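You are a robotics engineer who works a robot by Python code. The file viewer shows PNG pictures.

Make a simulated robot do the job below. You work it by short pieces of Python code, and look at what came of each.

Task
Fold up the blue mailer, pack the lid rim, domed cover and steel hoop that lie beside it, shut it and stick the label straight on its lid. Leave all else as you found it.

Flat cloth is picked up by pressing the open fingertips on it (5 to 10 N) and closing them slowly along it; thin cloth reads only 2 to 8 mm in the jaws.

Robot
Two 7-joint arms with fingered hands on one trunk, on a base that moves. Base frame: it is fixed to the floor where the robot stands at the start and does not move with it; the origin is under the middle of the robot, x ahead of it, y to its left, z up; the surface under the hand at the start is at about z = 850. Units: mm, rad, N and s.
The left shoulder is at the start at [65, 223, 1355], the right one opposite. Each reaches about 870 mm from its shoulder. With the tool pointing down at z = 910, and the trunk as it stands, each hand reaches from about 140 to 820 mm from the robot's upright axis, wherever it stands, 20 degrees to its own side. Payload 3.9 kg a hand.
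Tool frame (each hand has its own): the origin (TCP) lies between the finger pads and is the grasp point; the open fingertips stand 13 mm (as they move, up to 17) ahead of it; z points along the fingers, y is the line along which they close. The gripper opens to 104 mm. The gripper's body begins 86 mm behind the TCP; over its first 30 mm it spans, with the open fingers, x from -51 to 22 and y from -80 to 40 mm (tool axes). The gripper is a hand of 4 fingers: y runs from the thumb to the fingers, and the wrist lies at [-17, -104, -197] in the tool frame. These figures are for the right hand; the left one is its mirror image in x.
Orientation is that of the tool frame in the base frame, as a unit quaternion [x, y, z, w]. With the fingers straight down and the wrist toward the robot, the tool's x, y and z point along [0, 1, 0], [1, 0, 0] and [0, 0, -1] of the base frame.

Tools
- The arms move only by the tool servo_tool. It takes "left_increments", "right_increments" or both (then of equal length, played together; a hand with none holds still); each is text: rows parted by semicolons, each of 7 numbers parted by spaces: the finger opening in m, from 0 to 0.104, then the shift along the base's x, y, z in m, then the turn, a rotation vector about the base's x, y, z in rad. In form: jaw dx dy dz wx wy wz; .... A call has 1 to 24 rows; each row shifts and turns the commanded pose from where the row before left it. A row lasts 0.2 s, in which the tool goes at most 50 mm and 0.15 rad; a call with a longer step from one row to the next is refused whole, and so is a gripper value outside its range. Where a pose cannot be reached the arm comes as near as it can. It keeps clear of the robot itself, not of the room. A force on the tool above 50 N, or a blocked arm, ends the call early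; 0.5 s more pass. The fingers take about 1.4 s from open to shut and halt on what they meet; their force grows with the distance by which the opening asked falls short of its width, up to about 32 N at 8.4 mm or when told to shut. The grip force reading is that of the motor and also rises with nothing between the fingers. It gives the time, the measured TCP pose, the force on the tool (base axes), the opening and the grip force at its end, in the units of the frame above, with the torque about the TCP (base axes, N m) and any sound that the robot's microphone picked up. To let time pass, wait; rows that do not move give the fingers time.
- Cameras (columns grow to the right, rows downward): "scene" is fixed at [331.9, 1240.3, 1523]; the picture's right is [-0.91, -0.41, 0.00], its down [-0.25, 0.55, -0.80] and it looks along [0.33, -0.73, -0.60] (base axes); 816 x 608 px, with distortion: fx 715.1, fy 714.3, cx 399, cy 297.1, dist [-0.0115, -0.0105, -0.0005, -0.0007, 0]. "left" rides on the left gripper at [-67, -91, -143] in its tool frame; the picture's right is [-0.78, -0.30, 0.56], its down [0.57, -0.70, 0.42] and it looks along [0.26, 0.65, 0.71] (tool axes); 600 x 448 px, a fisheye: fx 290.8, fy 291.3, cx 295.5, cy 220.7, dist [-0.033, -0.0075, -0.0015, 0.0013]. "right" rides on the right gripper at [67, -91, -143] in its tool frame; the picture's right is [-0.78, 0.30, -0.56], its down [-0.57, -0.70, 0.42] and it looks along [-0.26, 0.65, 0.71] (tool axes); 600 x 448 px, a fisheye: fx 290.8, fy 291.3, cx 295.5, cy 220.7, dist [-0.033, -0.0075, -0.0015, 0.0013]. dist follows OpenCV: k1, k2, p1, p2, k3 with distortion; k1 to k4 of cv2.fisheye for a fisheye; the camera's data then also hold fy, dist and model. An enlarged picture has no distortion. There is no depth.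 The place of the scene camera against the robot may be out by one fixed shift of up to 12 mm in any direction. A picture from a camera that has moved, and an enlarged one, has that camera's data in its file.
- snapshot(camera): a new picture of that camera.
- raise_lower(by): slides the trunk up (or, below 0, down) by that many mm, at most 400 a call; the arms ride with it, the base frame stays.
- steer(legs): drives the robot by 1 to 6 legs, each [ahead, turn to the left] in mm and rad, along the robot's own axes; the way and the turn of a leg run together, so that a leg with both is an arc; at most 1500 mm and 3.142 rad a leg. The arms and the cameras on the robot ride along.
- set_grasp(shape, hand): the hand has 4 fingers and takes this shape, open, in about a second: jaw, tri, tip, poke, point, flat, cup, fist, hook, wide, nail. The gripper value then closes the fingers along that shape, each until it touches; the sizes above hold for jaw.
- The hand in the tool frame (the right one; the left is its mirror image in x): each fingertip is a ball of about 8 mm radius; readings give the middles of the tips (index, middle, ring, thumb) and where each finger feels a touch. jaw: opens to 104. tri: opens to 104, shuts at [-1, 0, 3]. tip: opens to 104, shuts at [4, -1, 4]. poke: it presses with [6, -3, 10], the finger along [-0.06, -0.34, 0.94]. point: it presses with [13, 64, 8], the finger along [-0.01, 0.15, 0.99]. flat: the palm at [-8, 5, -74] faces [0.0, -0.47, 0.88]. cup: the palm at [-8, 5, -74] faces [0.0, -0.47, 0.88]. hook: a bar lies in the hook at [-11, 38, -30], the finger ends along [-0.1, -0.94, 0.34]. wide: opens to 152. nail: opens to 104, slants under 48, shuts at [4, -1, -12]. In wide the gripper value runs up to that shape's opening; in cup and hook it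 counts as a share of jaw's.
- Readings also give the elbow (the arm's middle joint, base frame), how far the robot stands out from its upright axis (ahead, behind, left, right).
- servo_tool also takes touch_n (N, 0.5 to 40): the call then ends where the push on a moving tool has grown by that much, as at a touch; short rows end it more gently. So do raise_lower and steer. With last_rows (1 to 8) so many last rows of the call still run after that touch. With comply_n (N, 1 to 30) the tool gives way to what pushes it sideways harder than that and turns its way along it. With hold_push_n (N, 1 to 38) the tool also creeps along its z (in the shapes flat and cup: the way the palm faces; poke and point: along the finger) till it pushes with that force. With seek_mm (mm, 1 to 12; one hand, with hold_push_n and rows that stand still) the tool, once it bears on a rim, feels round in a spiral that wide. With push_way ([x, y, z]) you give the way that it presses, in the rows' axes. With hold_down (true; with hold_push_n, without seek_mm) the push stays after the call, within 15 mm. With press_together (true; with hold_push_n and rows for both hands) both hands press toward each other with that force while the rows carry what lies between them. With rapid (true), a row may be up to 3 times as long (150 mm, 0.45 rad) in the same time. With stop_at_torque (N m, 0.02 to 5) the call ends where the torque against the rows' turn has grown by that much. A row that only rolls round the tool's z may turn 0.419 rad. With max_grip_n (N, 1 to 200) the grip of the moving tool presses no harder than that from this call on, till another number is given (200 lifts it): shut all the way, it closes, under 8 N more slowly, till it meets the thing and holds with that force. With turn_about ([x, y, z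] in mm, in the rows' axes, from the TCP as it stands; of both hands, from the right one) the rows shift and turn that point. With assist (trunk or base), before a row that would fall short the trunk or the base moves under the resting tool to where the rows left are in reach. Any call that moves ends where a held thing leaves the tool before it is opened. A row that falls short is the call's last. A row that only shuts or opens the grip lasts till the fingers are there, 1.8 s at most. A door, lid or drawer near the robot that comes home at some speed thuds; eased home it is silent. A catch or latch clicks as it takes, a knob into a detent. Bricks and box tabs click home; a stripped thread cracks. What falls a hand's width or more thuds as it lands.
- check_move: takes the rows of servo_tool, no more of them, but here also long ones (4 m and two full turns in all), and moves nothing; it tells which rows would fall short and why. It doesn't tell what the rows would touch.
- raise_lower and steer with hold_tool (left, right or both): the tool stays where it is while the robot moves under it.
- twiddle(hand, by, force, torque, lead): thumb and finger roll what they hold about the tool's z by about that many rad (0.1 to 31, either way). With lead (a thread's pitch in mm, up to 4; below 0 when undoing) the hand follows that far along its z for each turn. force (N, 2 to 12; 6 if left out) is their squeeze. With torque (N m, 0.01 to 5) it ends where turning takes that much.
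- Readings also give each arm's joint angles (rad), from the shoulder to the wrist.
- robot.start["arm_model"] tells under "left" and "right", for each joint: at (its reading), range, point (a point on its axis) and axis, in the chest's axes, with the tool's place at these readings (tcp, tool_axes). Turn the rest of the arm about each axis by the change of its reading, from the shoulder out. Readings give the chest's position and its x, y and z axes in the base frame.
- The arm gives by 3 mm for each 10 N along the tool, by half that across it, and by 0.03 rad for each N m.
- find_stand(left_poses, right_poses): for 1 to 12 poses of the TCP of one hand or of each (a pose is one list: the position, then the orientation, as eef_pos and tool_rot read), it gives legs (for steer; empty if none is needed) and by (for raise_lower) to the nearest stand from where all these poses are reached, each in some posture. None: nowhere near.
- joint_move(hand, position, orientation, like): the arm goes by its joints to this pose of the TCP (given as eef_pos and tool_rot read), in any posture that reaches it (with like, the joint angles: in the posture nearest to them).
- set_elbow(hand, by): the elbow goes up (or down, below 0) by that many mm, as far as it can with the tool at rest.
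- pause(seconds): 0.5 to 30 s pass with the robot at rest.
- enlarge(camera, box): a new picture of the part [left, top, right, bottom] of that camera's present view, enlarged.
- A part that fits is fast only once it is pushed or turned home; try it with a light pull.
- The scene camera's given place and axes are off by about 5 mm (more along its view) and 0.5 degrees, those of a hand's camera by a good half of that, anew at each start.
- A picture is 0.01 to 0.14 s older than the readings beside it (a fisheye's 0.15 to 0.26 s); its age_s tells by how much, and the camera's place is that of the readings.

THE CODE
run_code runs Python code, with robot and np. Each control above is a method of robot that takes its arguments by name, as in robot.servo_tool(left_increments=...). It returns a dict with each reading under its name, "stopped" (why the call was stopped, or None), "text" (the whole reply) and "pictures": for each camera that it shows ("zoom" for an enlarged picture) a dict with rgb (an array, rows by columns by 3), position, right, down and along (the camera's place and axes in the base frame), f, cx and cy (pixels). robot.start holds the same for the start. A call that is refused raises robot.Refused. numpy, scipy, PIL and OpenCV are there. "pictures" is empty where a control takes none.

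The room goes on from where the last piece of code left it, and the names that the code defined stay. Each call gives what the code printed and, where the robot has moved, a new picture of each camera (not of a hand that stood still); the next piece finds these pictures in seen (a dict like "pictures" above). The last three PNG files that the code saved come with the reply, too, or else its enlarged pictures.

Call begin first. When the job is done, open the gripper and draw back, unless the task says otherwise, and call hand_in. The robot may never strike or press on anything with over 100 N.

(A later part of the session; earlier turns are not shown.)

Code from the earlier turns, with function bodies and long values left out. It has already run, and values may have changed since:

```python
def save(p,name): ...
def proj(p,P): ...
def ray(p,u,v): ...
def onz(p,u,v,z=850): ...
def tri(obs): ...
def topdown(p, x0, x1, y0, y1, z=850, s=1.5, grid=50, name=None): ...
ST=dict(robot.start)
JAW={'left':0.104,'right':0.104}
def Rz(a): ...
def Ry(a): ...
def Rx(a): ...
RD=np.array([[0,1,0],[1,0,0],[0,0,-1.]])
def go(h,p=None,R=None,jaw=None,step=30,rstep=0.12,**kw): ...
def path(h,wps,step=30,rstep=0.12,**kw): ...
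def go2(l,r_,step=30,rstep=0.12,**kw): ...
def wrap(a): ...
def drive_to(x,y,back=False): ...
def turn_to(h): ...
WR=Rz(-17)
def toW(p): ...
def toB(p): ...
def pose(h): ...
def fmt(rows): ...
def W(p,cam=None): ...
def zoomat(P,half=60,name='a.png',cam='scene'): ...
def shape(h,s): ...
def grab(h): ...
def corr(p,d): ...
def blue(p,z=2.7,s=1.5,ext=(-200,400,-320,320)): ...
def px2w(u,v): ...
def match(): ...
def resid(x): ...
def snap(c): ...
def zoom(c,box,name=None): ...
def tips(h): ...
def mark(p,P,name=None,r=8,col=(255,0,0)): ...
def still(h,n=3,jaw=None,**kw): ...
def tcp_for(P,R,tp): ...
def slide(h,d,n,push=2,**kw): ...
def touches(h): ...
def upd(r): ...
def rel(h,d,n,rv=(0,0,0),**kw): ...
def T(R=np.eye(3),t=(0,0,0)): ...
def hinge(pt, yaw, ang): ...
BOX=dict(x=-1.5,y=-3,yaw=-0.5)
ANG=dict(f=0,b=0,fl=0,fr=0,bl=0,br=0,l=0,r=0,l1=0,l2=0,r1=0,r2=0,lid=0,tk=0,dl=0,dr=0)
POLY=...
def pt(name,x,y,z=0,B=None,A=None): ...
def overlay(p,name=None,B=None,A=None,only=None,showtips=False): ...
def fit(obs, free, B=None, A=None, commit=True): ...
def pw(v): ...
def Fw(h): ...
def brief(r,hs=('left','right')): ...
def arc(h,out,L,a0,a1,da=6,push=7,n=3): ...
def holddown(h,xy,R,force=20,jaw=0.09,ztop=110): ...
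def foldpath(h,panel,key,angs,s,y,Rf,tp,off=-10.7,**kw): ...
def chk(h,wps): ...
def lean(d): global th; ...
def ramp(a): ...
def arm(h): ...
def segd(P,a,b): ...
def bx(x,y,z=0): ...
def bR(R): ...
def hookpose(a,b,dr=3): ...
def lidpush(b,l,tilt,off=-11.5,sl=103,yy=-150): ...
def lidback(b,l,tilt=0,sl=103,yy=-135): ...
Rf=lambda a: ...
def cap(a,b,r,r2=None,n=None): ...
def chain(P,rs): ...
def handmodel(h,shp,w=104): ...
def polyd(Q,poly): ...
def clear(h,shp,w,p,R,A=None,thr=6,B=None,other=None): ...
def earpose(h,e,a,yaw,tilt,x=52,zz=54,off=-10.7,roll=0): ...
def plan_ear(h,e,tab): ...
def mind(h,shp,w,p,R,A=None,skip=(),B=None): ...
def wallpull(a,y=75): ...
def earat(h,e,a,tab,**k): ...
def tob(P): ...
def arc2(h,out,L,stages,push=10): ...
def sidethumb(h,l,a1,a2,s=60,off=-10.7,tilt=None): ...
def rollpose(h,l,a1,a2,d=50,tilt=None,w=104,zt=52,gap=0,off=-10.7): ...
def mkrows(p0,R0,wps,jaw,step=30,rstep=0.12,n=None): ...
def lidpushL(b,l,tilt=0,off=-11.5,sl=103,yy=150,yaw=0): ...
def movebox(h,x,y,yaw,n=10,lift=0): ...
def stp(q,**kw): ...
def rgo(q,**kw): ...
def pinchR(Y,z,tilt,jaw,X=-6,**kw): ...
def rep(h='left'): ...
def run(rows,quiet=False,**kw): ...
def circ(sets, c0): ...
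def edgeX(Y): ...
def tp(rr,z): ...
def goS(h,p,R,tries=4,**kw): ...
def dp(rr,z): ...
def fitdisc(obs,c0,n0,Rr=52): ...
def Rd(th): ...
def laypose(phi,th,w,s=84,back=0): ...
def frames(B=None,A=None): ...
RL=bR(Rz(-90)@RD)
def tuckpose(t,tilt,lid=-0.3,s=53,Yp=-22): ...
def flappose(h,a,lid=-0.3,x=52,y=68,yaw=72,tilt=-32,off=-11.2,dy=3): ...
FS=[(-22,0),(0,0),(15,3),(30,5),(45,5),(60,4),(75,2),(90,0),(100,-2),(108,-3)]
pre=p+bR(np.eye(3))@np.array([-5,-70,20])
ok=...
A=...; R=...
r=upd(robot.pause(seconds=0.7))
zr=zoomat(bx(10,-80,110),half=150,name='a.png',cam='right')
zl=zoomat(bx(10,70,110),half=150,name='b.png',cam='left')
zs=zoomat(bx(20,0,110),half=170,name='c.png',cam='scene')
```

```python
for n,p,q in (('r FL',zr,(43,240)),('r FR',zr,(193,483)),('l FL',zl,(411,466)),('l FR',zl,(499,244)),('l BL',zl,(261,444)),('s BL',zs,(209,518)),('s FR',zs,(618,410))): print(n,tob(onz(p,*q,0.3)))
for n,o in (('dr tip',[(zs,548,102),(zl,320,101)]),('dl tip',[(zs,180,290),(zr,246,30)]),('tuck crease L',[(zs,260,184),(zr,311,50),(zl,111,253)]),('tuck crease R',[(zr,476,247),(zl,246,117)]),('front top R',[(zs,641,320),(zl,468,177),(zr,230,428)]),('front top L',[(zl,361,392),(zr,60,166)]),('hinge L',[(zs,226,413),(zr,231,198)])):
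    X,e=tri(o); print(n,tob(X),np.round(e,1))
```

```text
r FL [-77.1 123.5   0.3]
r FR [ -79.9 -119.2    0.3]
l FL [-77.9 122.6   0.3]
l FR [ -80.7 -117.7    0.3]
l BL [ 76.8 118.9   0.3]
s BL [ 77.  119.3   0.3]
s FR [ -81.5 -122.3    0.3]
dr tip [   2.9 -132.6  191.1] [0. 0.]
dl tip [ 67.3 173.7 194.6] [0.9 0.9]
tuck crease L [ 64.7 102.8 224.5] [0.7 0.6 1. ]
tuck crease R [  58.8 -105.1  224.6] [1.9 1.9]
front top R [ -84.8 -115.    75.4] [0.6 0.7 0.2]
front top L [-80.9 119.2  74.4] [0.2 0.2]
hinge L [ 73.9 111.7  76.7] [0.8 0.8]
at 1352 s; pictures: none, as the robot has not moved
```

```python
d=bR(np.eye(3))@np.array([-1.7,-0.3,0]); BOX['x']+=d[0];BOX['y']+=d[1];BOX['yaw']-=1.1; Rb=bR(np.eye(3))
ANG.update(lid=7,dr=68.5,dl=0,tk=68,f=86.5)
RF=bR(Rz(0)@RD); pF=bx(-80.5,-45,52)
print(clear('right','jaw',30,pF,RF,thr=8))
FSL=[(-22,7),(0,7),(15,9),(30,11),(45,12),(60,12),(72,11),(85,9),(97,7),(109,5)]
for a,l in FSL:
    (p,R),A=flappose('left',a,l,dy=0); A2=dict(A,dl=max(a,0)); print(a,tob(p),clear('left','point',104,p,R,A2,thr=8,other=('right','jaw',3,pF,RF)))
(p,R),A=flappose('left',-22,7,dy=0); pre=p+Rb@np.array([-5,60,20])
print('wrist',pre+R@np.array([17,-104,-197.]),'ring side',pre+R@np.array([51,0,-60.]),pre+R@np.array([51,30,-30.]))
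chk('left',[(pre+Rb@np.array([-90,0,30]),R),(pre,R)]+[flappose('left',a,l,dy=0)[0] for a,l in FSL])
chk('right',[(pF+[0,0,60],RF),(pF,RF)])
```

```text
-22 [ 96.6 208.6 113.8] 
0 [ 78.  216.6 112. ] I-dl -3
15 [ 61.9 217.7 110.3] I-dl 0
30 [ 46.1 215.2 107.6] I-dl 1
45 [ 32.6 209.3 104.9] I-dl 1
60 [ 22.2 200.3 102.9] I-dl 1
72 [ 16.8 191.3 102.7] I-dl 1
85 [ 14.1 180.3 104. ] I-dl 1
97 [ 14.1 169.4 105.9] I-dl 1
109 [ 16.5 158.2 107.9] I-dl 1
wrist [-30.9 524.7 245.8] ring side [ 64.2 390.7 184.7] [ 80.6 352.7 175.1]
every row is in reach
left fingertips at the last pose, as now bent (base frame): [[548.0, 520.0, 969.0], [568.0, 522.0, 971.0], [589.0, 526.0, 972.0], [552.0, 569.0, 940.0]]
right hand would fall short: row 1, 2 (row 1: joint 5, 7 at its end (1 is at the shoulder); short by 96.0 mm and 0.332 rad; another posture of the arm reaches the last pose; with assist the robot looks for a place from which the rows are in reach)
right fingertips at the last pose, as now bent (base frame): [[442.0, 371.0, 897.0], [438.0, 351.0, 898.0], [435.0, 331.0, 900.0], [395.0, 371.0, 898.0]]
at 1352 s; pictures: scene
```

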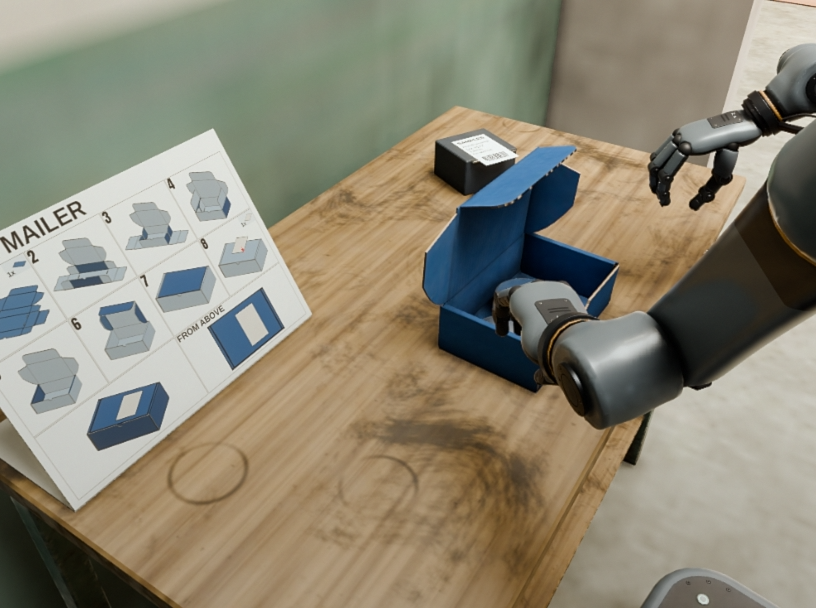

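```python
print(ST['right_joint angles'],ST['left_joint angles'])
from scipy.spatial.transform import Rotation as Rot
def jmove(h,p,R,like=None):
    q=Rot.from_matrix(WR@R).as_quat(); kw=dict(like=list(map(float,like))) if like is not None else {}
    r=upd(robot.joint_move(hand=h,position=[float(v) for v in toB(np.array(p,float))],orientation=[float(v) for v in q],**kw)); brief(r,(h,)); print(r[h+'_joint angles'],arm(h)); return r
p_,R_=pose('right'); print(Rot.from_matrix(WR@R_).as_quat(),ST['right_tool_rot'],toB(p_),ST['right_eef_pos'])
r=go('right',[-100,-420,240],Rz(15)@Ry(-10)@RD)
print(ST['right_joint angles'],arm('right'))
```

```text
[-0.281, 0.806, -0.119, 2.337, -2.297, 0.962, 3.012] [0.122, 2.094, -1.141, 2.51, 1.461, 0.532, -0.284]
[0.6 0.8 0.1 0.1] [0.575, 0.814, 0.072, 0.051] [ 347.6  233.  1018.2] [347.6, 233.0, 1018.2]
t=1354.6 | r p[-100.7 -421.7  240.3] F[ 0.2 -0.1 -0.1] w31.6 g0.0
[-0.412, 0.756, 0.609, 1.99, -1.838, 1.166, 2.648] (array([-228. , -475.8,  415.7]), array([-550.8, -436.3,  301. ]))
at 1355 s; pictures: scene, right
```

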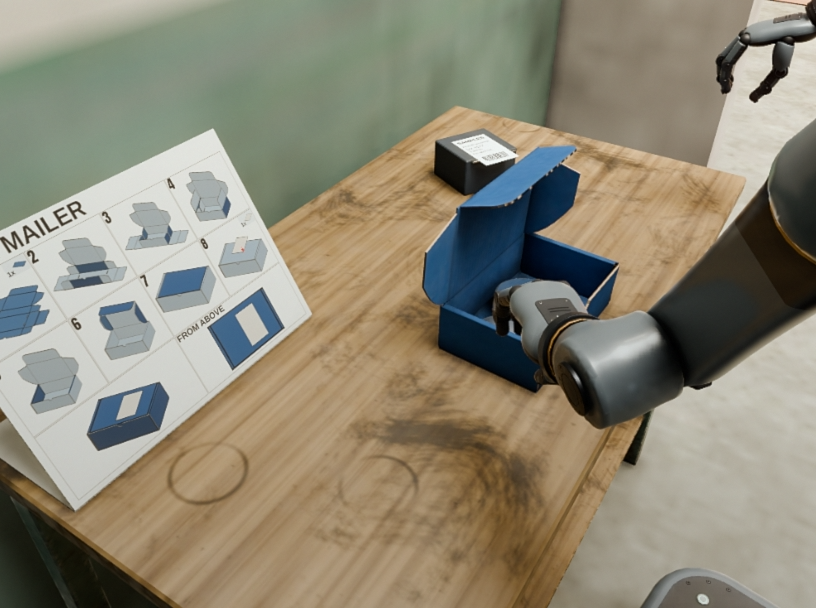

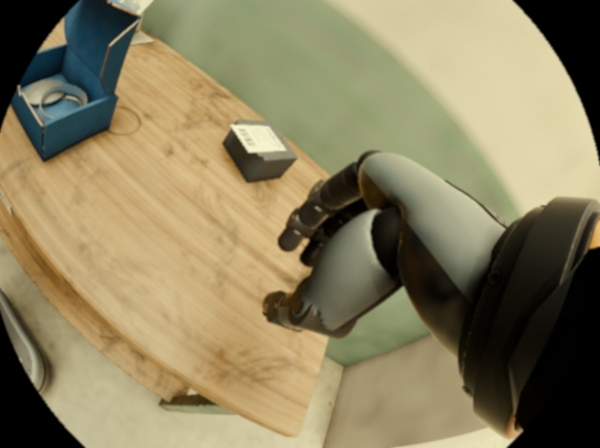

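```python
r=jmove('right',[-100,-420,240],Rz(15)@Ry(-10)@RD,like=[-0.2,0.8,0.2,2.0,0.9,-1.3,-0.2])
chk('right',[(bx(-130,-170,150),bR(Rz(15)@RD)),(pF+[0,0,60],RF),(pF,RF)])
```

```text
t=1358.8 | r p[ -99.6 -419.6  240.4] F[ 0.6 -0.1  0.2] w31.6 g0.0
[-0.415, 0.688, 0.476, 2.354, 1.03, -1.216, -0.138] (array([-228. , -470.3,  416. ]), array([-556.7, -422. ,  286.2]))
right hand would fall short: row 1, 2, 3 (row 1: joint 1, 2 at its end (1 is at the shoulder); short by 27.0 mm and 0.017 rad; another posture of the arm reaches the last pose; with assist the robot looks for a place from which the rows are in reach)
right fingertips at the last pose, as now bent (base frame): [[442.0, 371.0, 898.0], [438.0, 352.0, 898.0], [435.0, 332.0, 900.0], [395.0, 371.0, 899.0]]
at 1359 s; pictures: scene
```

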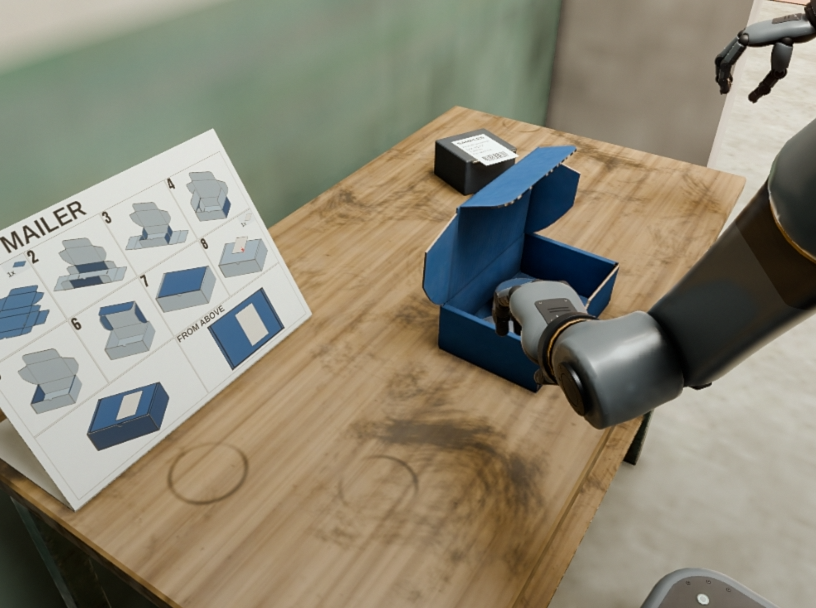

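```python
r=go('right',[-50,-330,190],Rz(25)@RD,quiet=True)
r=upd(robot.set_elbow(hand='right',by=120)); print(r['right_joint angles'],arm('right'))
chk('right',[(bx(-90,-220,160),bR(Rz(15)@RD)),(bx(-85,-120,130),bR(Rz(8)@RD)),(pF+[0,0,60],RF),(pF,RF)])
```

```text
[-0.197, 1.293, -0.084, 2.236, 1.07, -0.89, 0.209] (array([-137.7, -390.3,  385.8]), array([-469.1, -510.7,  404.3]))
every row is in reach
right fingertips at the last pose, as now bent (base frame): [[443.0, 371.0, 899.0], [439.0, 351.0, 900.0], [436.0, 331.0, 902.0], [396.0, 371.0, 900.0]]
at 1361 s; pictures: scene, right
```

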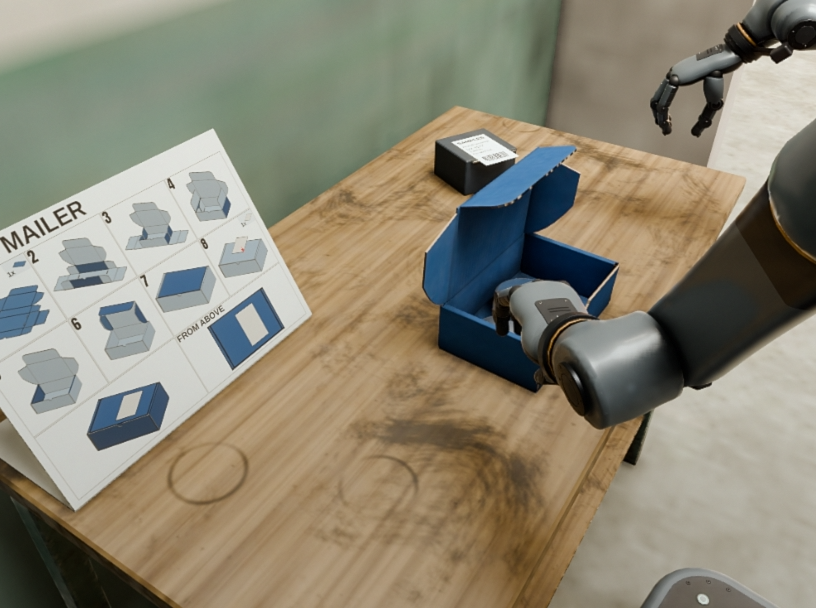

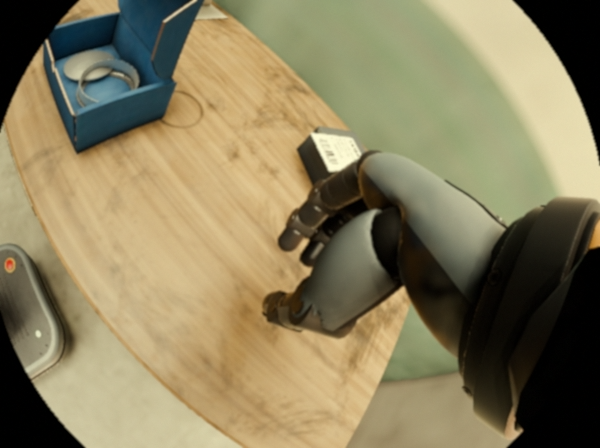

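```python
r=path('right',[(bx(-90,-220,160),bR(Rz(15)@RD),0.03),(bx(-85,-120,130),bR(Rz(8)@RD),None),(pF+[0,0,60],RF,None)])
ok=not r['stopped'] and np.linalg.norm(pose('right')[0]-pF-[0,0,60])<5
if ok:
    r=go('right',pF,RF,step=8,touch_n=3)
    r=still('right',4,jaw=0.0,max_grip_n=28)
    r=still('right',5,hold_push_n=11,hold_down=True)
    shape('left','point')
    (p,R),A=flappose('left',-22,7,dy=0)
    r=go('left',pre+Rb@np.array([-90,0,30]),R,quiet=True)
    r=go('left',pre,R)
    ok=not r['stopped']
for a,l in FSL[:6]:
    if not ok: break
    (p,R),A=flappose('left',a,l,dy=0); r=go('left',p,R,step=6)
    if r['stopped'] or np.linalg.norm(Fw('left'))>8: ok=False
r=upd(robot.pause(seconds=0.5)); brief(r)
zl=zoomat(bx(50,130,150),half=130,name=None,cam='left'); overlay(zl,'a.png',A=A,only=['lid','tk','dl','b'])
zr=zoomat(bx(50,100,150),half=110,name=None,cam='right'); overlay(zr,'b.png',A=A,only=['lid','tk','dl','b'])
```

```text
t=1364.5 | r p[-109.1   13.2  111.2] F[ 0.1 -0.9 -0.4] w31.6 g0.0
t=1367.4 | r p[-112.7   12.4   53.7] F[ 0.   0.2 -0.1] w31.6 g0.0
t=1370.1 | r p[-112.6   12.3   53.6] F[0.1 0.1 0.1] w0.0 g28.3 touch I[-113.    19.1   49.4] M[-112.     1.1   49.4] R[-110.   -17.6   53.1] T[-115.3   11.3   51.1]
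t=1371.3 | r p[-113.3   12.5   53.7] F[-0.8 -0.3  8.4] w0.0 g28.2 touch I[-114.1   19.4   49.7] M[-112.3    1.5   50. ] R[-111.1  -18.2   54. ] T[-116.3   11.2   51.8] | right_hold=11
left point [[-13.6, 64.2, -1.3], [11.1, -7.2, -54.0], [29.8, -10.4, -56.3], [-19.6, 33.0, -27.7]] 0.0 None
t=1376.3 | l p[ 31.1 341.4 134.2] F[-0.2  0.   0.1] w0.0 g0.1 | right_hold=11
t=1378.9 | l p[ 39.1 282.8 112.9] F[-0.2  0.  -0.2] w0.0 g0.1 | right_hold=11
t=1380.1 | l p[ 22.2 288.1 112.9] F[-0.4 -0.   0.2] w0.0 g0.0 | right_hold=11
t=1381.1 | l p[  4.5 285.5 110.7] F[ 2.   0.2 -0.3] w0.0 g0.0 touch I[  0.2 244.4 160.1] | right_hold=11
t=1382.2 | l p[ -8.9 285.8 106.9] F[1.6 0.4 0.4] w0.0 g0.1 touch I[ -4.7 229.4 139.3] | right_hold=11
t=1383.1 | l p[-22.4 278.4 104.3] F[1.7 2.2 1. ] w96.0 g0.0 touch I[-15.7 216.2 134.4] | right_hold=11
t=1384.2 | l p[-32.4 265.4 102.9] F[ 2.   2.2 -1.3] w96.0 g0.1 touch I[-24.6 202.2 133.4] | right_hold=11
t=1384.8 | l p[-32.5 265.5 102.8] F[ 1.7  2.1 -0.5] w0.1 g0.1 touch I[-25.1 201.6 134.4] | r p[-111.8   11.7   52.2] F[-0.7 -2.2 11. ] w0.0 g27.5 touch I[-112.9   19.3   48.1] M[-110.6    1.    48.8] R[-109.   -17.6   53.3] T[-114.2   11.3   50.2] | right_hold=11
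at 1385 s; pictures: scene, right, left, a.png, b.png
```

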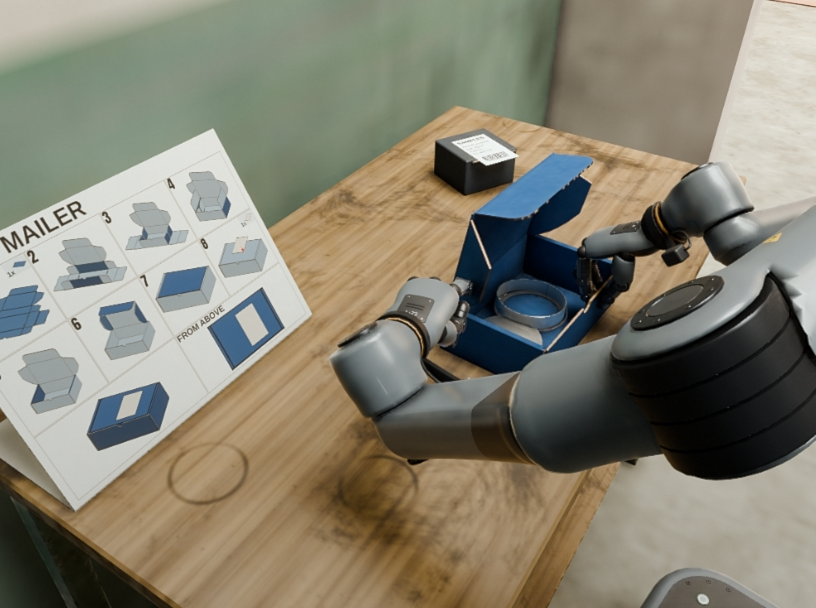

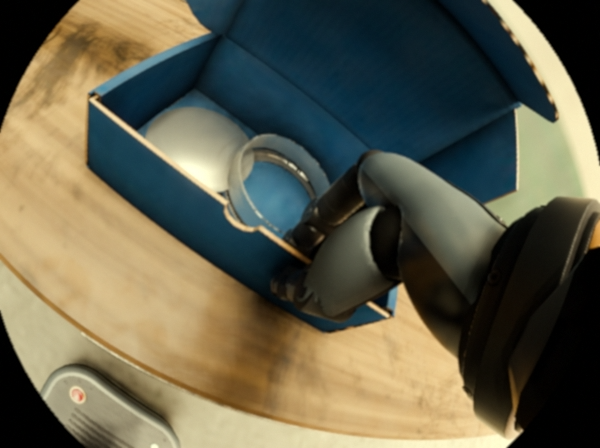

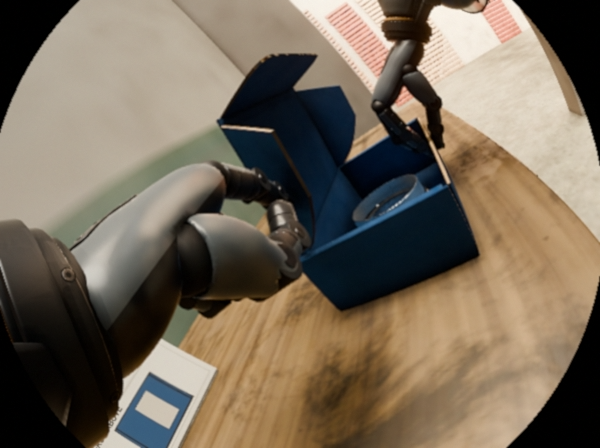

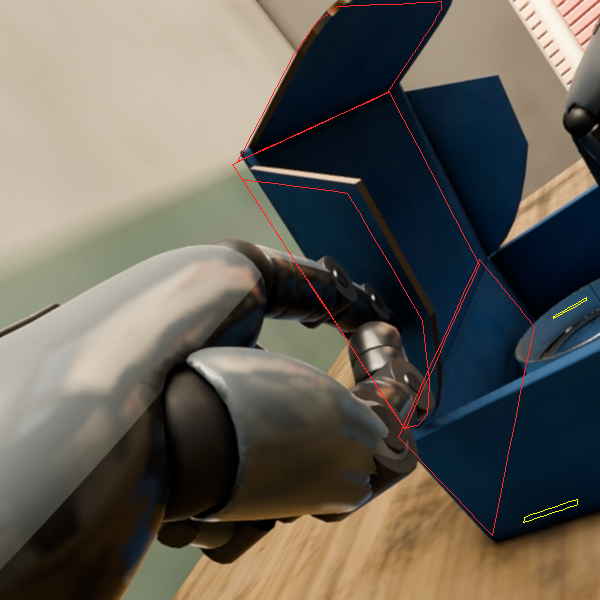

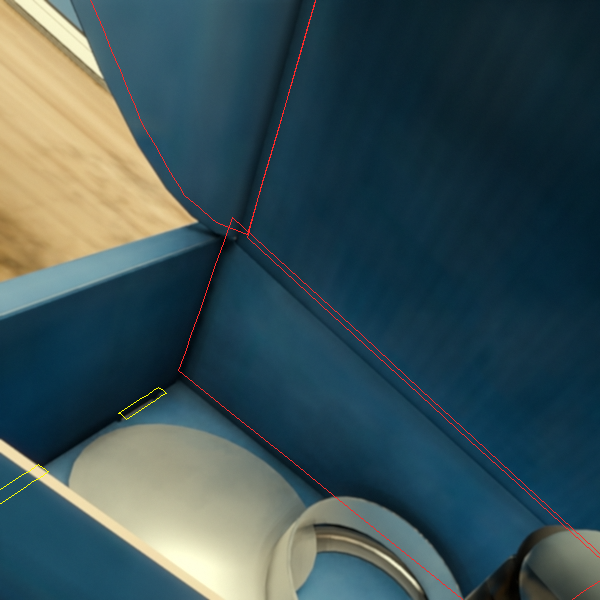

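```python
for a,l in [(72,9),(84,7),(96,6),(108,5)]:
    (p,R),A=flappose('left',a,l,dy=0); r=go('left',p,R,step=6)
    if r['stopped'] or np.linalg.norm(Fw('left'))>8: break
r=upd(robot.pause(seconds=0.5)); brief(r)
zl=zoomat(bx(50,100,150),half=130,name=None,cam='left'); overlay(zl,'a.png',A=A,only=['lid','tk','dl','b'])
zs=zoomat(bx(30,30,130),half=130,name=None,cam='scene'); overlay(zs,'b.png',A=A,only=['lid','tk','dl','dr','b'])
```

```text
t=1385.5 | l p[-35.7 258.7 104.7] F[ 1.5  2.5 -0.1] w96.1 g0.1 touch I[-28.3 195.8 135.1] | right_hold=11
t=1386.4 | l p[-36.2 246.6 106.9] F[ 0.6  1.9 -0.5] w0.0 g0.1 touch I[-27.6 183.3 139. ] | right_hold=11
t=1387.3 | l p[-36.2 234.9 106.4] F[-0.3  1.6  0.7] w95.9 g0.1 touch I[-29.5 171.4 138.8] | right_hold=11
t=1388.1 | l p[-34.5 225.6 108.7] F[ 0.1  2.3 -0.6] w0.0 g0.1 touch I[-17.2 166.3 138.8] | right_hold=11
t=1388.7 | l p[-34.5 225.3 108.8] F[0.1 2.  0.3] w96.1 g0.1 touch I[-18.5 167.1 139.5] | r p[-111.9   11.8   52.2] F[-0.5 -1.3 10.4] w0.0 g27.8 touch I[-112.7   19.    48. ] M[-110.9    1.8   48.9] R[-108.4  -18.4   53.1] T[-114.6   11.1   50. ] | right_hold=11
at 1389 s; pictures: scene, left, a.png, b.png
```

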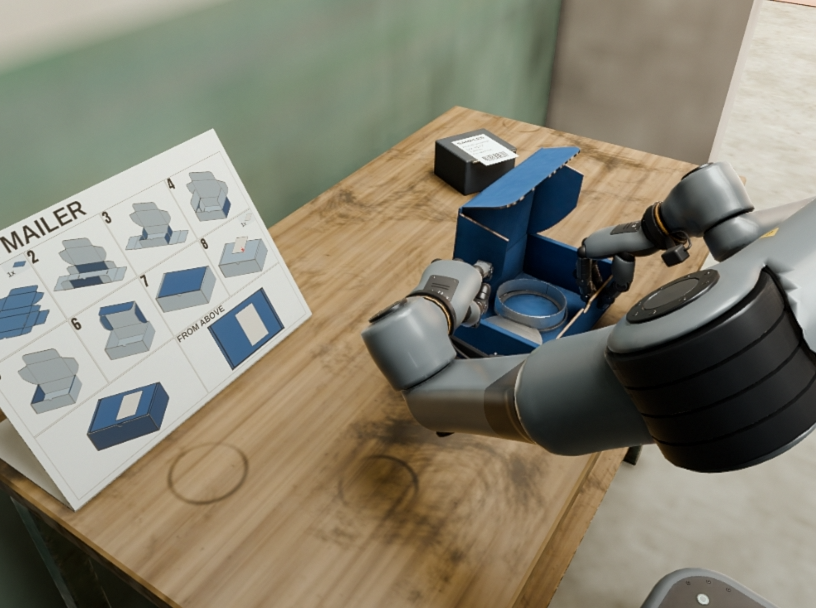

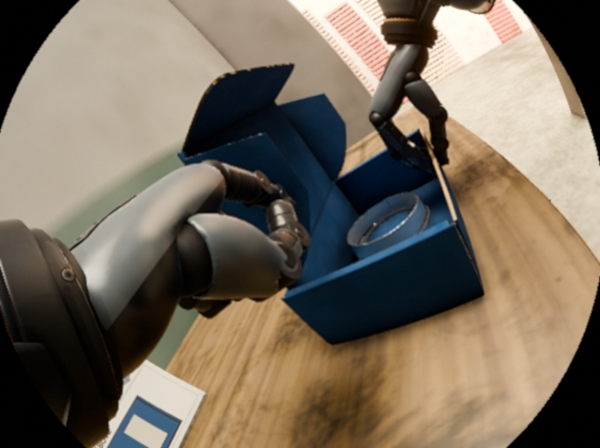

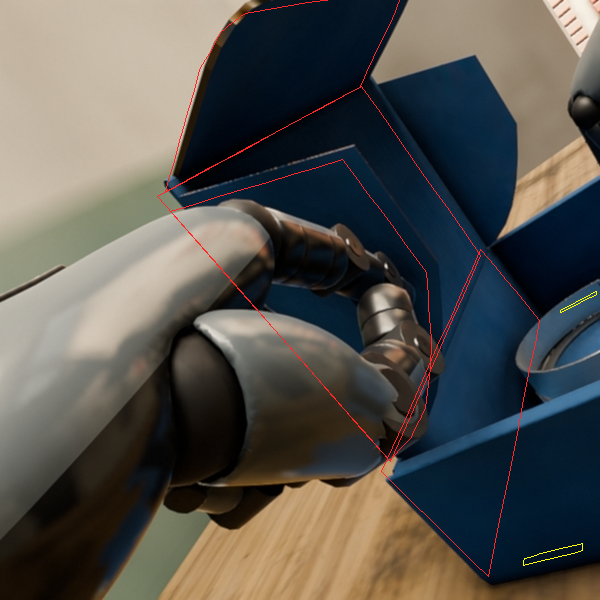

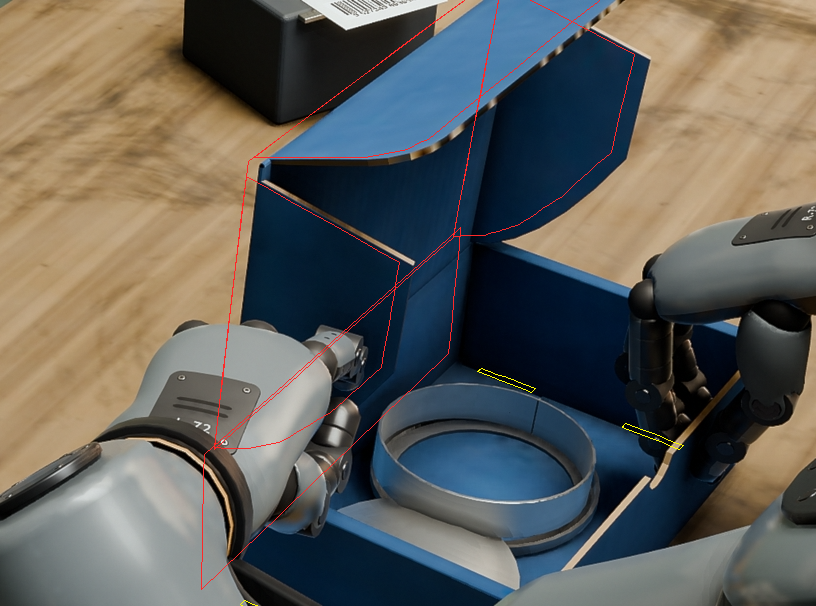

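```python
r=path('left',[(*flappose('left',a,l,dy=0)[0],None) for a,l in [(95,6),(80,7),(62,7),(50,7)]],step=8)
r=still('right',4,jaw=0.03)
r=goS('right',pose('right')[0]+[0,0,65],RF,quiet=True)
r=go('right',bx(-100,-200,150),bR(Rz(35)@Ry(-15)@RD),quiet=True)
shape('right','point')
r=go('left',pose('left')[0]+Rb@np.array([-25,45,20]),pose('left')[1],quiet=True)
r=go('right',bx(-10,-250,135),bR(Rz(72)@Ry(-32)@RD))
r=upd(robot.pause(seconds=0.7))
zr=zoomat(bx(10,-100,130),half=130,name='a.png',cam='right')
zl=zoomat(bx(10,100,130),half=130,name='b.png',cam='left')
zs=zoomat(bx(20,0,130),half=150,name='c.png',cam='scene')
```

```text
t=1391.0 | l p[-20.6 274.4 108.1] F[-0.2 -0.5 -0.3] w0.1 g0.0 | right_hold=11
t=1393.0 | r p[-112.6   11.4   47.6] F[ 0.3 -0.1  2.4] w31.2 g0.1
right point [[13.0, 66.3, -1.4], [-10.4, -8.0, -49.4], [-30.0, -9.9, -55.4], [21.4, 30.9, -25.8]] 0.0 None
t=1400.7 | r p[ -19.6 -184.4  135. ] F[-0.1  0.2 -0.1] w0.0 g0.0
at 1401 s; pictures: scene, right, left, a.png, b.png, c.png
```

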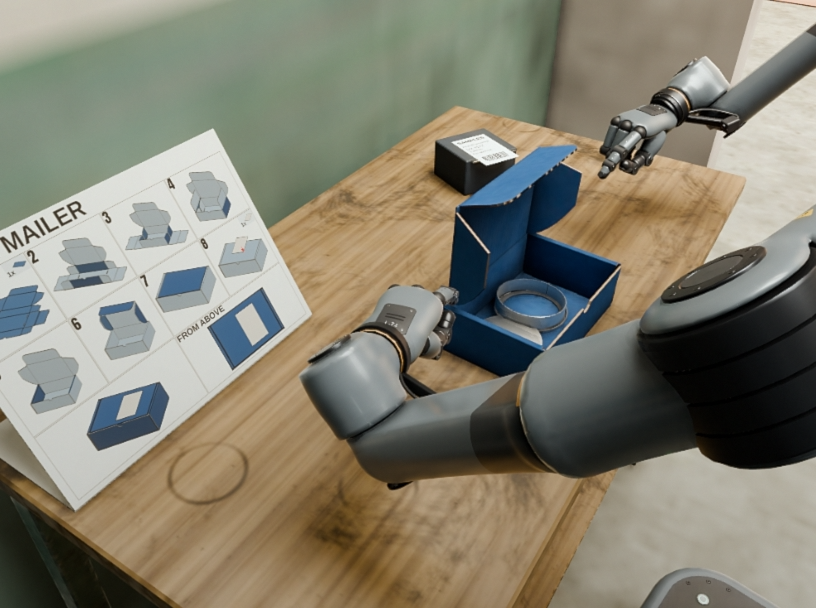

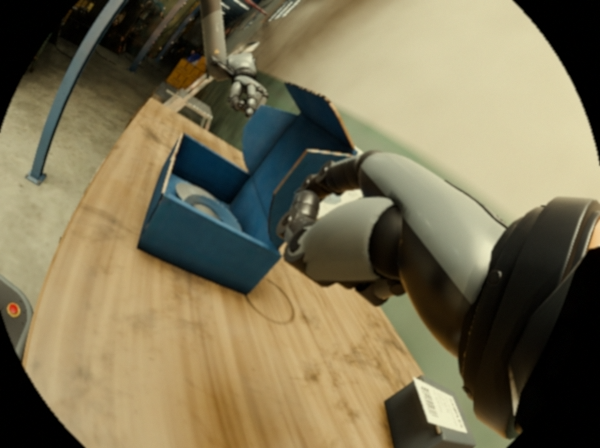

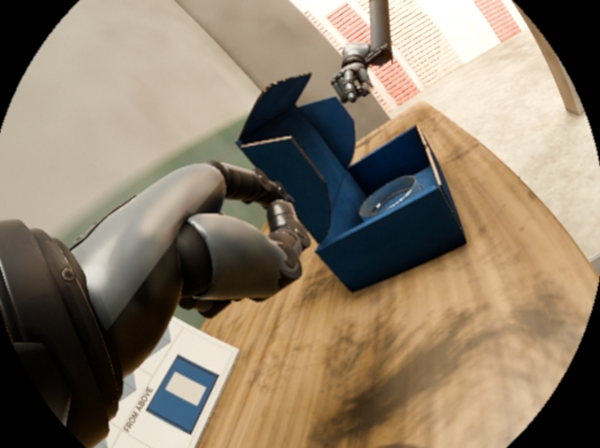

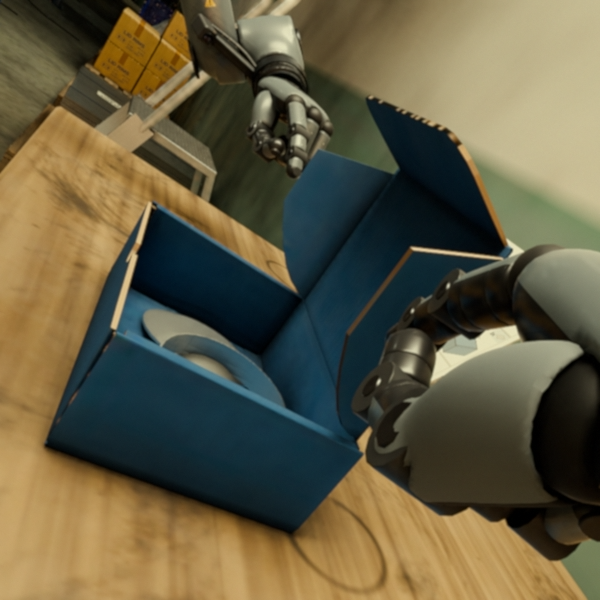

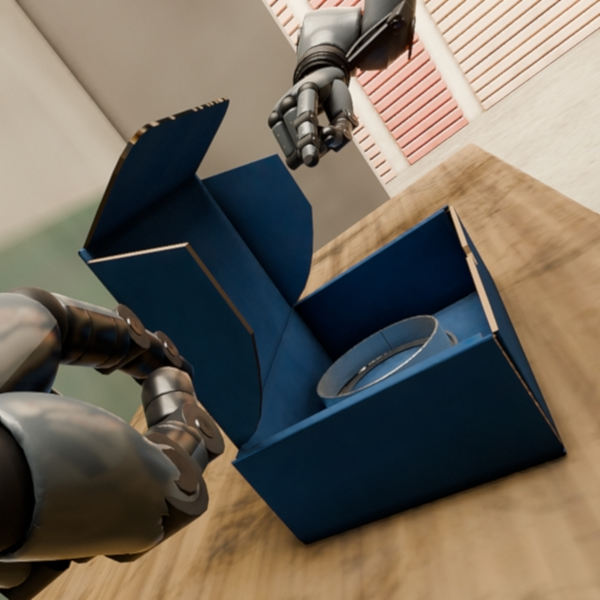

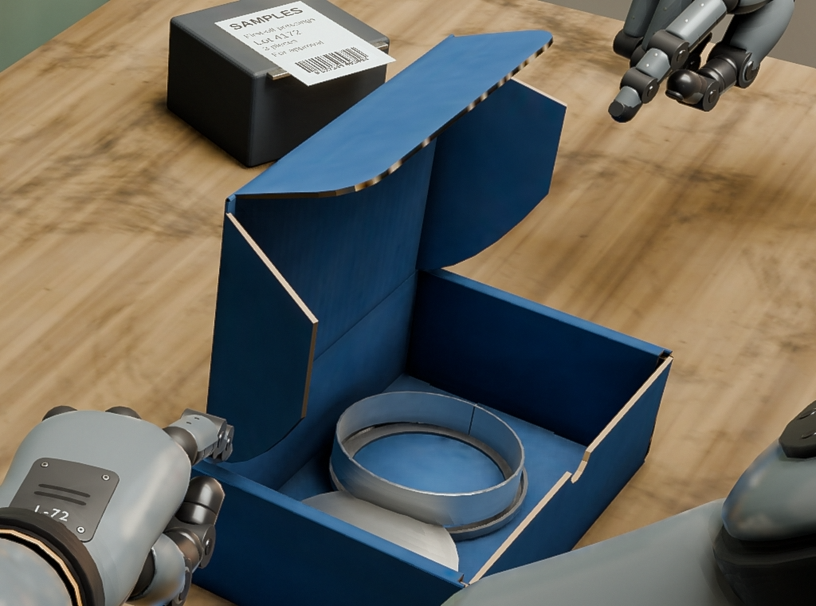

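```python
ANG['dl']=68
print(POLY)
zs=zoomat(bx(0,0,100),150,'a.png')
overlay(zs,'a.png',only=['lid','dl','dr','tk','f','b','l','r'])
pl=snap('left');pr=snap('right')
overlay(pl,'b.png',only=['lid','dl','dr','tk','f','b','l','r']);overlay(pr,'c.png',only=['lid','dl','dr','tk','f','b','l','r'])
```

```text
{'base': [(-76, -120), (76, -120), (76, 120), (-76, 120)], 'f': [(0, -117), (75, -117), (75, -10), (66, -5), (66, 5), (75, 10), (75, 117), (0, 117)], 'b': [(0, -117), (76.5, -117), (76.5, 117), (0, 117)], 'fl': array([[ 0. ,  3. ],
       [68. ,  3. ],
       [70.5,  6. ],
       [70.5, 57. ],
       [45. , 70. ],
       [ 0. , 73. ]]), 'br': array([[ 0. ,  3. ],
       [68. ,  3. ],
       [70.5,  6. ],
       [70.5, 57. ],
       [45. , 70. ],
       [ 0. , 73. ]]), 'fr': array([[  0. ,  -3. ],
       [ 68. ,  -3. ],
       [ 70.5,  -6. ],
       [ 70.5, -57. ],
       [ 45. , -70. ],
       [  0. , -73. ]]), 'bl': array([[  0. ,  -3. ],
       [ 68. ,  -3. ],
       [ 70.5,  -6. ],
       [ 70.5, -57. ],
       [ 45. , -70. ],
       [  0. , -73. ]]), 'lid': [(0, -109), (148, -109), (148, 109), (0, 109)], 'tk': [(0, -104.5), (52, -104.5), (65, -98), (70, -86), (70, 86), (65, 98), (52, 104.5), (0, 104.5)], 'dl': array([[   0,   -1],
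       [  15,   -5],
       [  30,  -14],
       [  48,  -35],
       [  66,  -64],
       [  66, -117],
       [   0, -141]]), 'dr': array([[  0,   1],
       [ 15,   5],
       [ 30,  14],
       [ 48,  35],
       [ 66,  64],
       [ 66, 117],
       [  0, 141]]), 'l': [(0, -77), (73, -77), (73, 77), (0, 77)], 'l1': [(0, -74), (8.5, -74), (8.5, 74), (0, 74)], 'l2': [(0, -74), (73, -71), (73, 71), (0, 74)], 'r': [(0, -77), (73, -77), (73, 77), (0, 77)], 'r1': [(0, -74), (8.5, -74), (8.5, 74), (0, 74)], 'r2': [(0, -74), (73, -71), (73, 71), (0, 74)]}
at 1401 s; pictures: a.png, b.png, c.png
```

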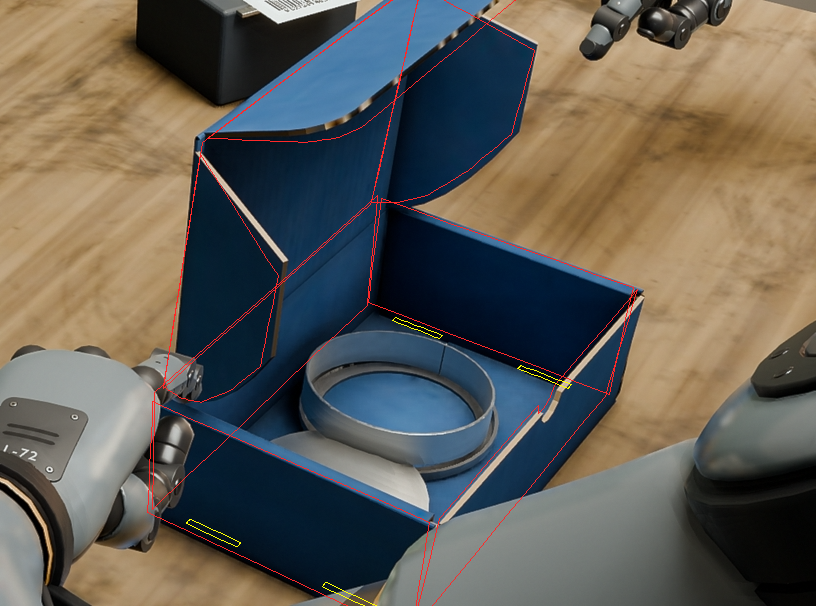

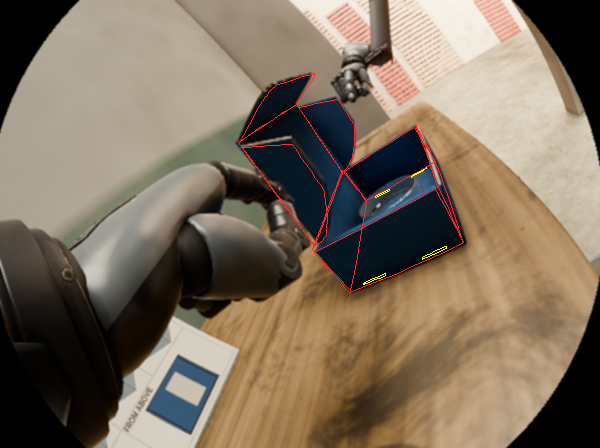

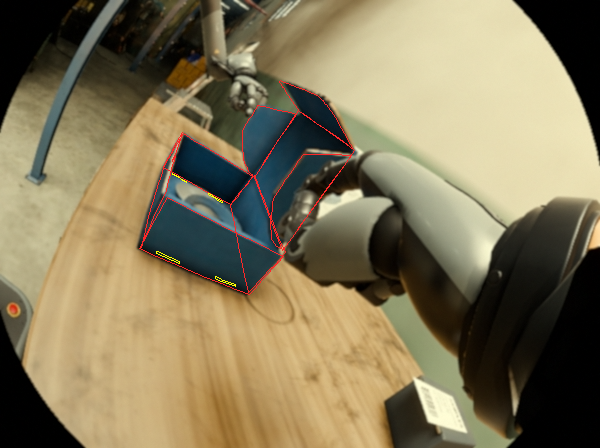

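```python
zr=zoomat(bx(0,-100,90),150,'b.png',cam='right'); zl=zoomat(bx(0,100,90),150,'c.png',cam='left')
overlay(zr,'b.png',only=['lid','dr','tk','r']);overlay(zl,'c.png',only=['lid','dl','tk','l'])
zs=zoomat(bx(20,0,140),120,'a.png')
```

```text
at 1401 s; pictures: b.png, c.png, a.png
```

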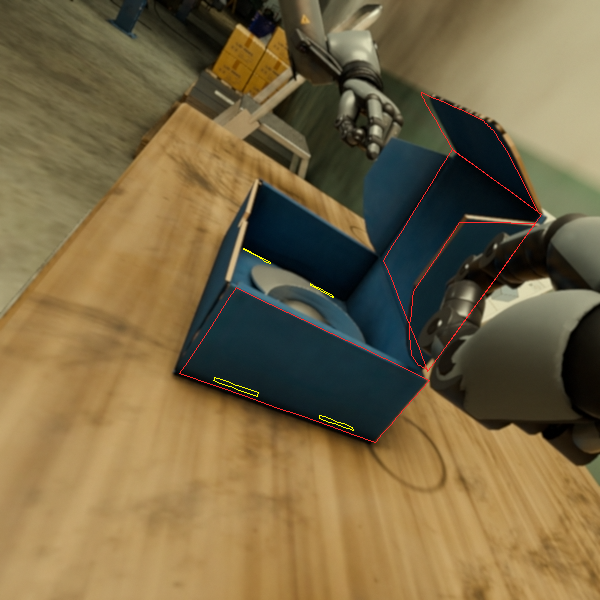

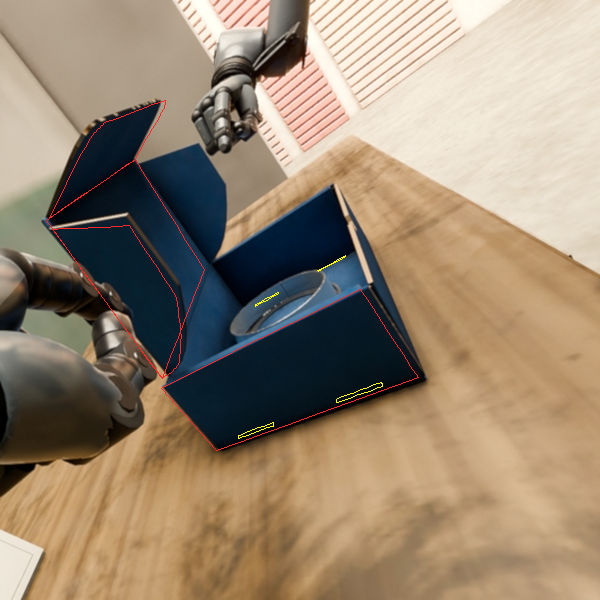

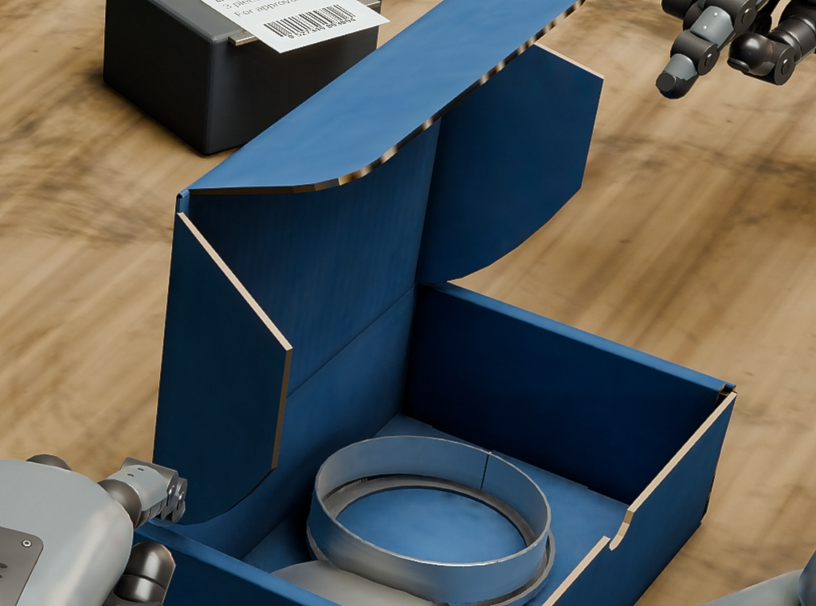

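```python
obs=[(zr,(176,374),'base',(-78,-121,-2)),(zr,(376,443),'base',(78,-121,-2)),(zl,(216,451),'base',(78,121,-2)),(zl,(425,380),'base',(-78,121,-2)),
(zs,(291,348),'dl',(66,-117)),(zs,(275,467),'dl',(66,-64)),(zs,(603,78),'dr',(66,117)),(zs,(583,187),'dr',(66,64)),(zs,(183,193),'lid',(148,109)),
(zl,(129,215),'dl',(66,-117)),(zr,(465,217),'dr',(66,117)),(zl,(47,219),'lid',(148,109)),(zr,(541,216),'lid',(148,-109))]
fit(obs,['x','y','yaw','lid','dl','dr'],commit=False)
print(tob(tri([(zs,(291,348)),(zl,(129,215))])) if False else '')
```

```text
{'x': np.float64(-37.7), 'y': np.float64(63.6), 'yaw': np.float64(4.8), 'lid': np.float64(5.4), 'dl': np.float64(74.7), 'dr': np.float64(67.6)} res [2.8 3.8 1.5 0.7 1.9 0.3 1.1 2.6 0.9 2.9 2.9 2.8 2.2]

at 1401 s; pictures: none, as the robot has not moved
```

```python
fit(obs,['x','y','yaw','lid','dl','dr'],commit=True)
BOX['x']=-37.0;BOX['y']=64.2;BOX['yaw']=5.0
for h in('left','right'):
    w=[]
    for a,lid,off in[(65,5.4,-30),(70,5.4,-11.2),(100,5.4,-11.2),(100,20,-11.2),(100,40,-11.2),(98,60,-11.2),(95,68,-11.2)]:
        (p,R),A=flappose(h,a,lid,x=30,y=108,off=off,dy=0)
        print(h,a,lid,tob(p).round(0),clear(h,'point',0,p,R,A=A,thr=8)); w.append((p,R))
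    chk(h,w)
print(arm('left'),arm('right'))
```

```text
{'x': np.float64(-37.7), 'y': np.float64(63.6), 'yaw': np.float64(4.8), 'lid': np.float64(5.4), 'dl': np.float64(74.7), 'dr': np.float64(67.6)} res [2.8 3.8 1.5 0.7 1.9 0.3 1.1 2.6 0.9 2.9 2.9 2.8 2.2]
left 65 5.4 [ 52. 204. 150.] 
left 70 5.4 [ 42. 185. 149.] I-dl 1
left 100 5.4 [ 35. 170. 149.] I-dl 1
left 100 20 [  9. 170. 136.] I-dl 1
left 100 40 [-19. 170. 108.] I-dl 1
left 98 60 [-35. 171.  73.] I-dl 1
left 95 68 [-38. 173.  58.] I-fl 8, I-dl 1, I-l 7, I-l1 5
every row is in reach
left fingertips at the last pose, as now bent (base frame): [[495.0, 515.0, 942.0], [509.0, 606.0, 953.0], [528.0, 613.0, 955.0], [486.0, 556.0, 947.0]]
right 65 5.4 [  52. -204.  150.] 
right 70 5.4 [  42. -185.  149.] I-dr 1
right 100 5.4 [  35. -170.  149.] I-dr 1
right 100 20 [   9. -170.  136.] I-dr 1
right 100 40 [ -19. -170.  108.] I-dr 1
right 98 60 [ -35. -171.   73.] I-dr 1
right 95 68 [ -38. -173.   58.] I-fr 8, I-dr 1, I-r 7, I-r1 5
every row is in reach
right fingertips at the last pose, as now bent (base frame): [[446.0, 285.0, 941.0], [423.0, 196.0, 952.0], [437.0, 182.0, 956.0], [421.0, 252.0, 946.0]]
(array([-110.1,  501.4,  240. ]), array([-398.7,  490.1,  436. ])) (array([ -42.8, -375.7,  248.4]), array([-297.2, -476.8,  468.5]))
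at 1401 s; pictures: scene
```

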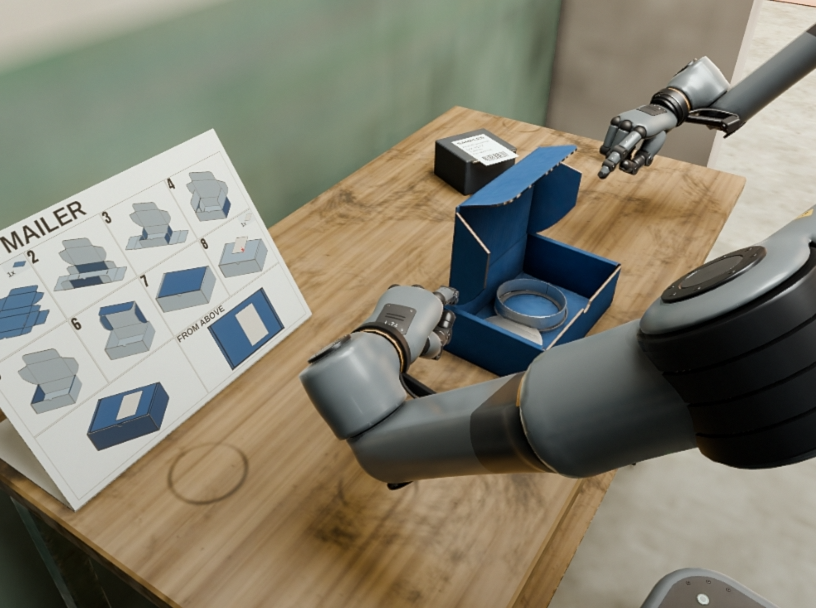

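```python
def fp(h,a,lid,off=-11.2,dy=0,x=30,y=108): return flappose(h,a,lid,x=x,y=y,off=off,dy=dy)[0]
def both(seq,step=5,**kw):
    rows={}
    for h in('left','right'):
        p0,R0=pose(h); rows[h]=[]
        for s in seq:
            p,R=s[h] if isinstance(s,dict) and h in s else fp(h,*s)
            rows[h].append((p,R))
    out={h:[] for h in rows}; cur={h:pose(h) for h in rows}
    for i in range(len(seq)):
        n=max(len(mkrows(*cur[h],[rows[h][i]],JAW[h],step,0.12)) for h in rows)
        for h in rows:
            out[h]+=mkrows(*cur[h],[rows[h][i]],JAW[h],n=n); cur[h]=rows[h][i]
    return run(out,**kw)
r=both([(65,5.4,-30)],step=20)
r=both([(68,5.4,-14),(80,5.4),(90,5.4)],step=3)
robot.pause(0.5)
for h in('left','right'): print(h,tob(tips(h)[0]),Fw(h) if callable(Fw) else '')
zs=zoomat(bx(20,0,140),120,'a.png'); overlay(zs,'a.png',A={'dl':90,'dr':90},only=['lid','dl','dr'])
```

```text
t=1403.4 | l p[ -4.9 270.8 150.9] F[ 0.5  0.5 -0.4] w0.1 g0.0 | r p[  30.4 -136.9  150.5] F[ 0.4 -0.5 -0.1] w0.0 g0.1
t=1406.4 | l p[-15.3 242.5 147.5] F[-0.   2.4 -1.4] w95.9 g0.1 touch I[ -9.2 180.3 178. ] | r p[  14.8 -106.8  148.9] F[ 0.4 -0.8  0.7] w96.1 g0.1 touch I[ 11.1 -44.3 179.8]
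Traceback (most recent call last):
  File "code225", line 17, in <module>
    robot.pause(0.5)
    ~~~~~~~~~~~^^^^^
TypeError: Robot.__getattr__.<locals>.call() takes 0 positional arguments but 1 was given
at 1406 s; pictures: scene, right, left
```

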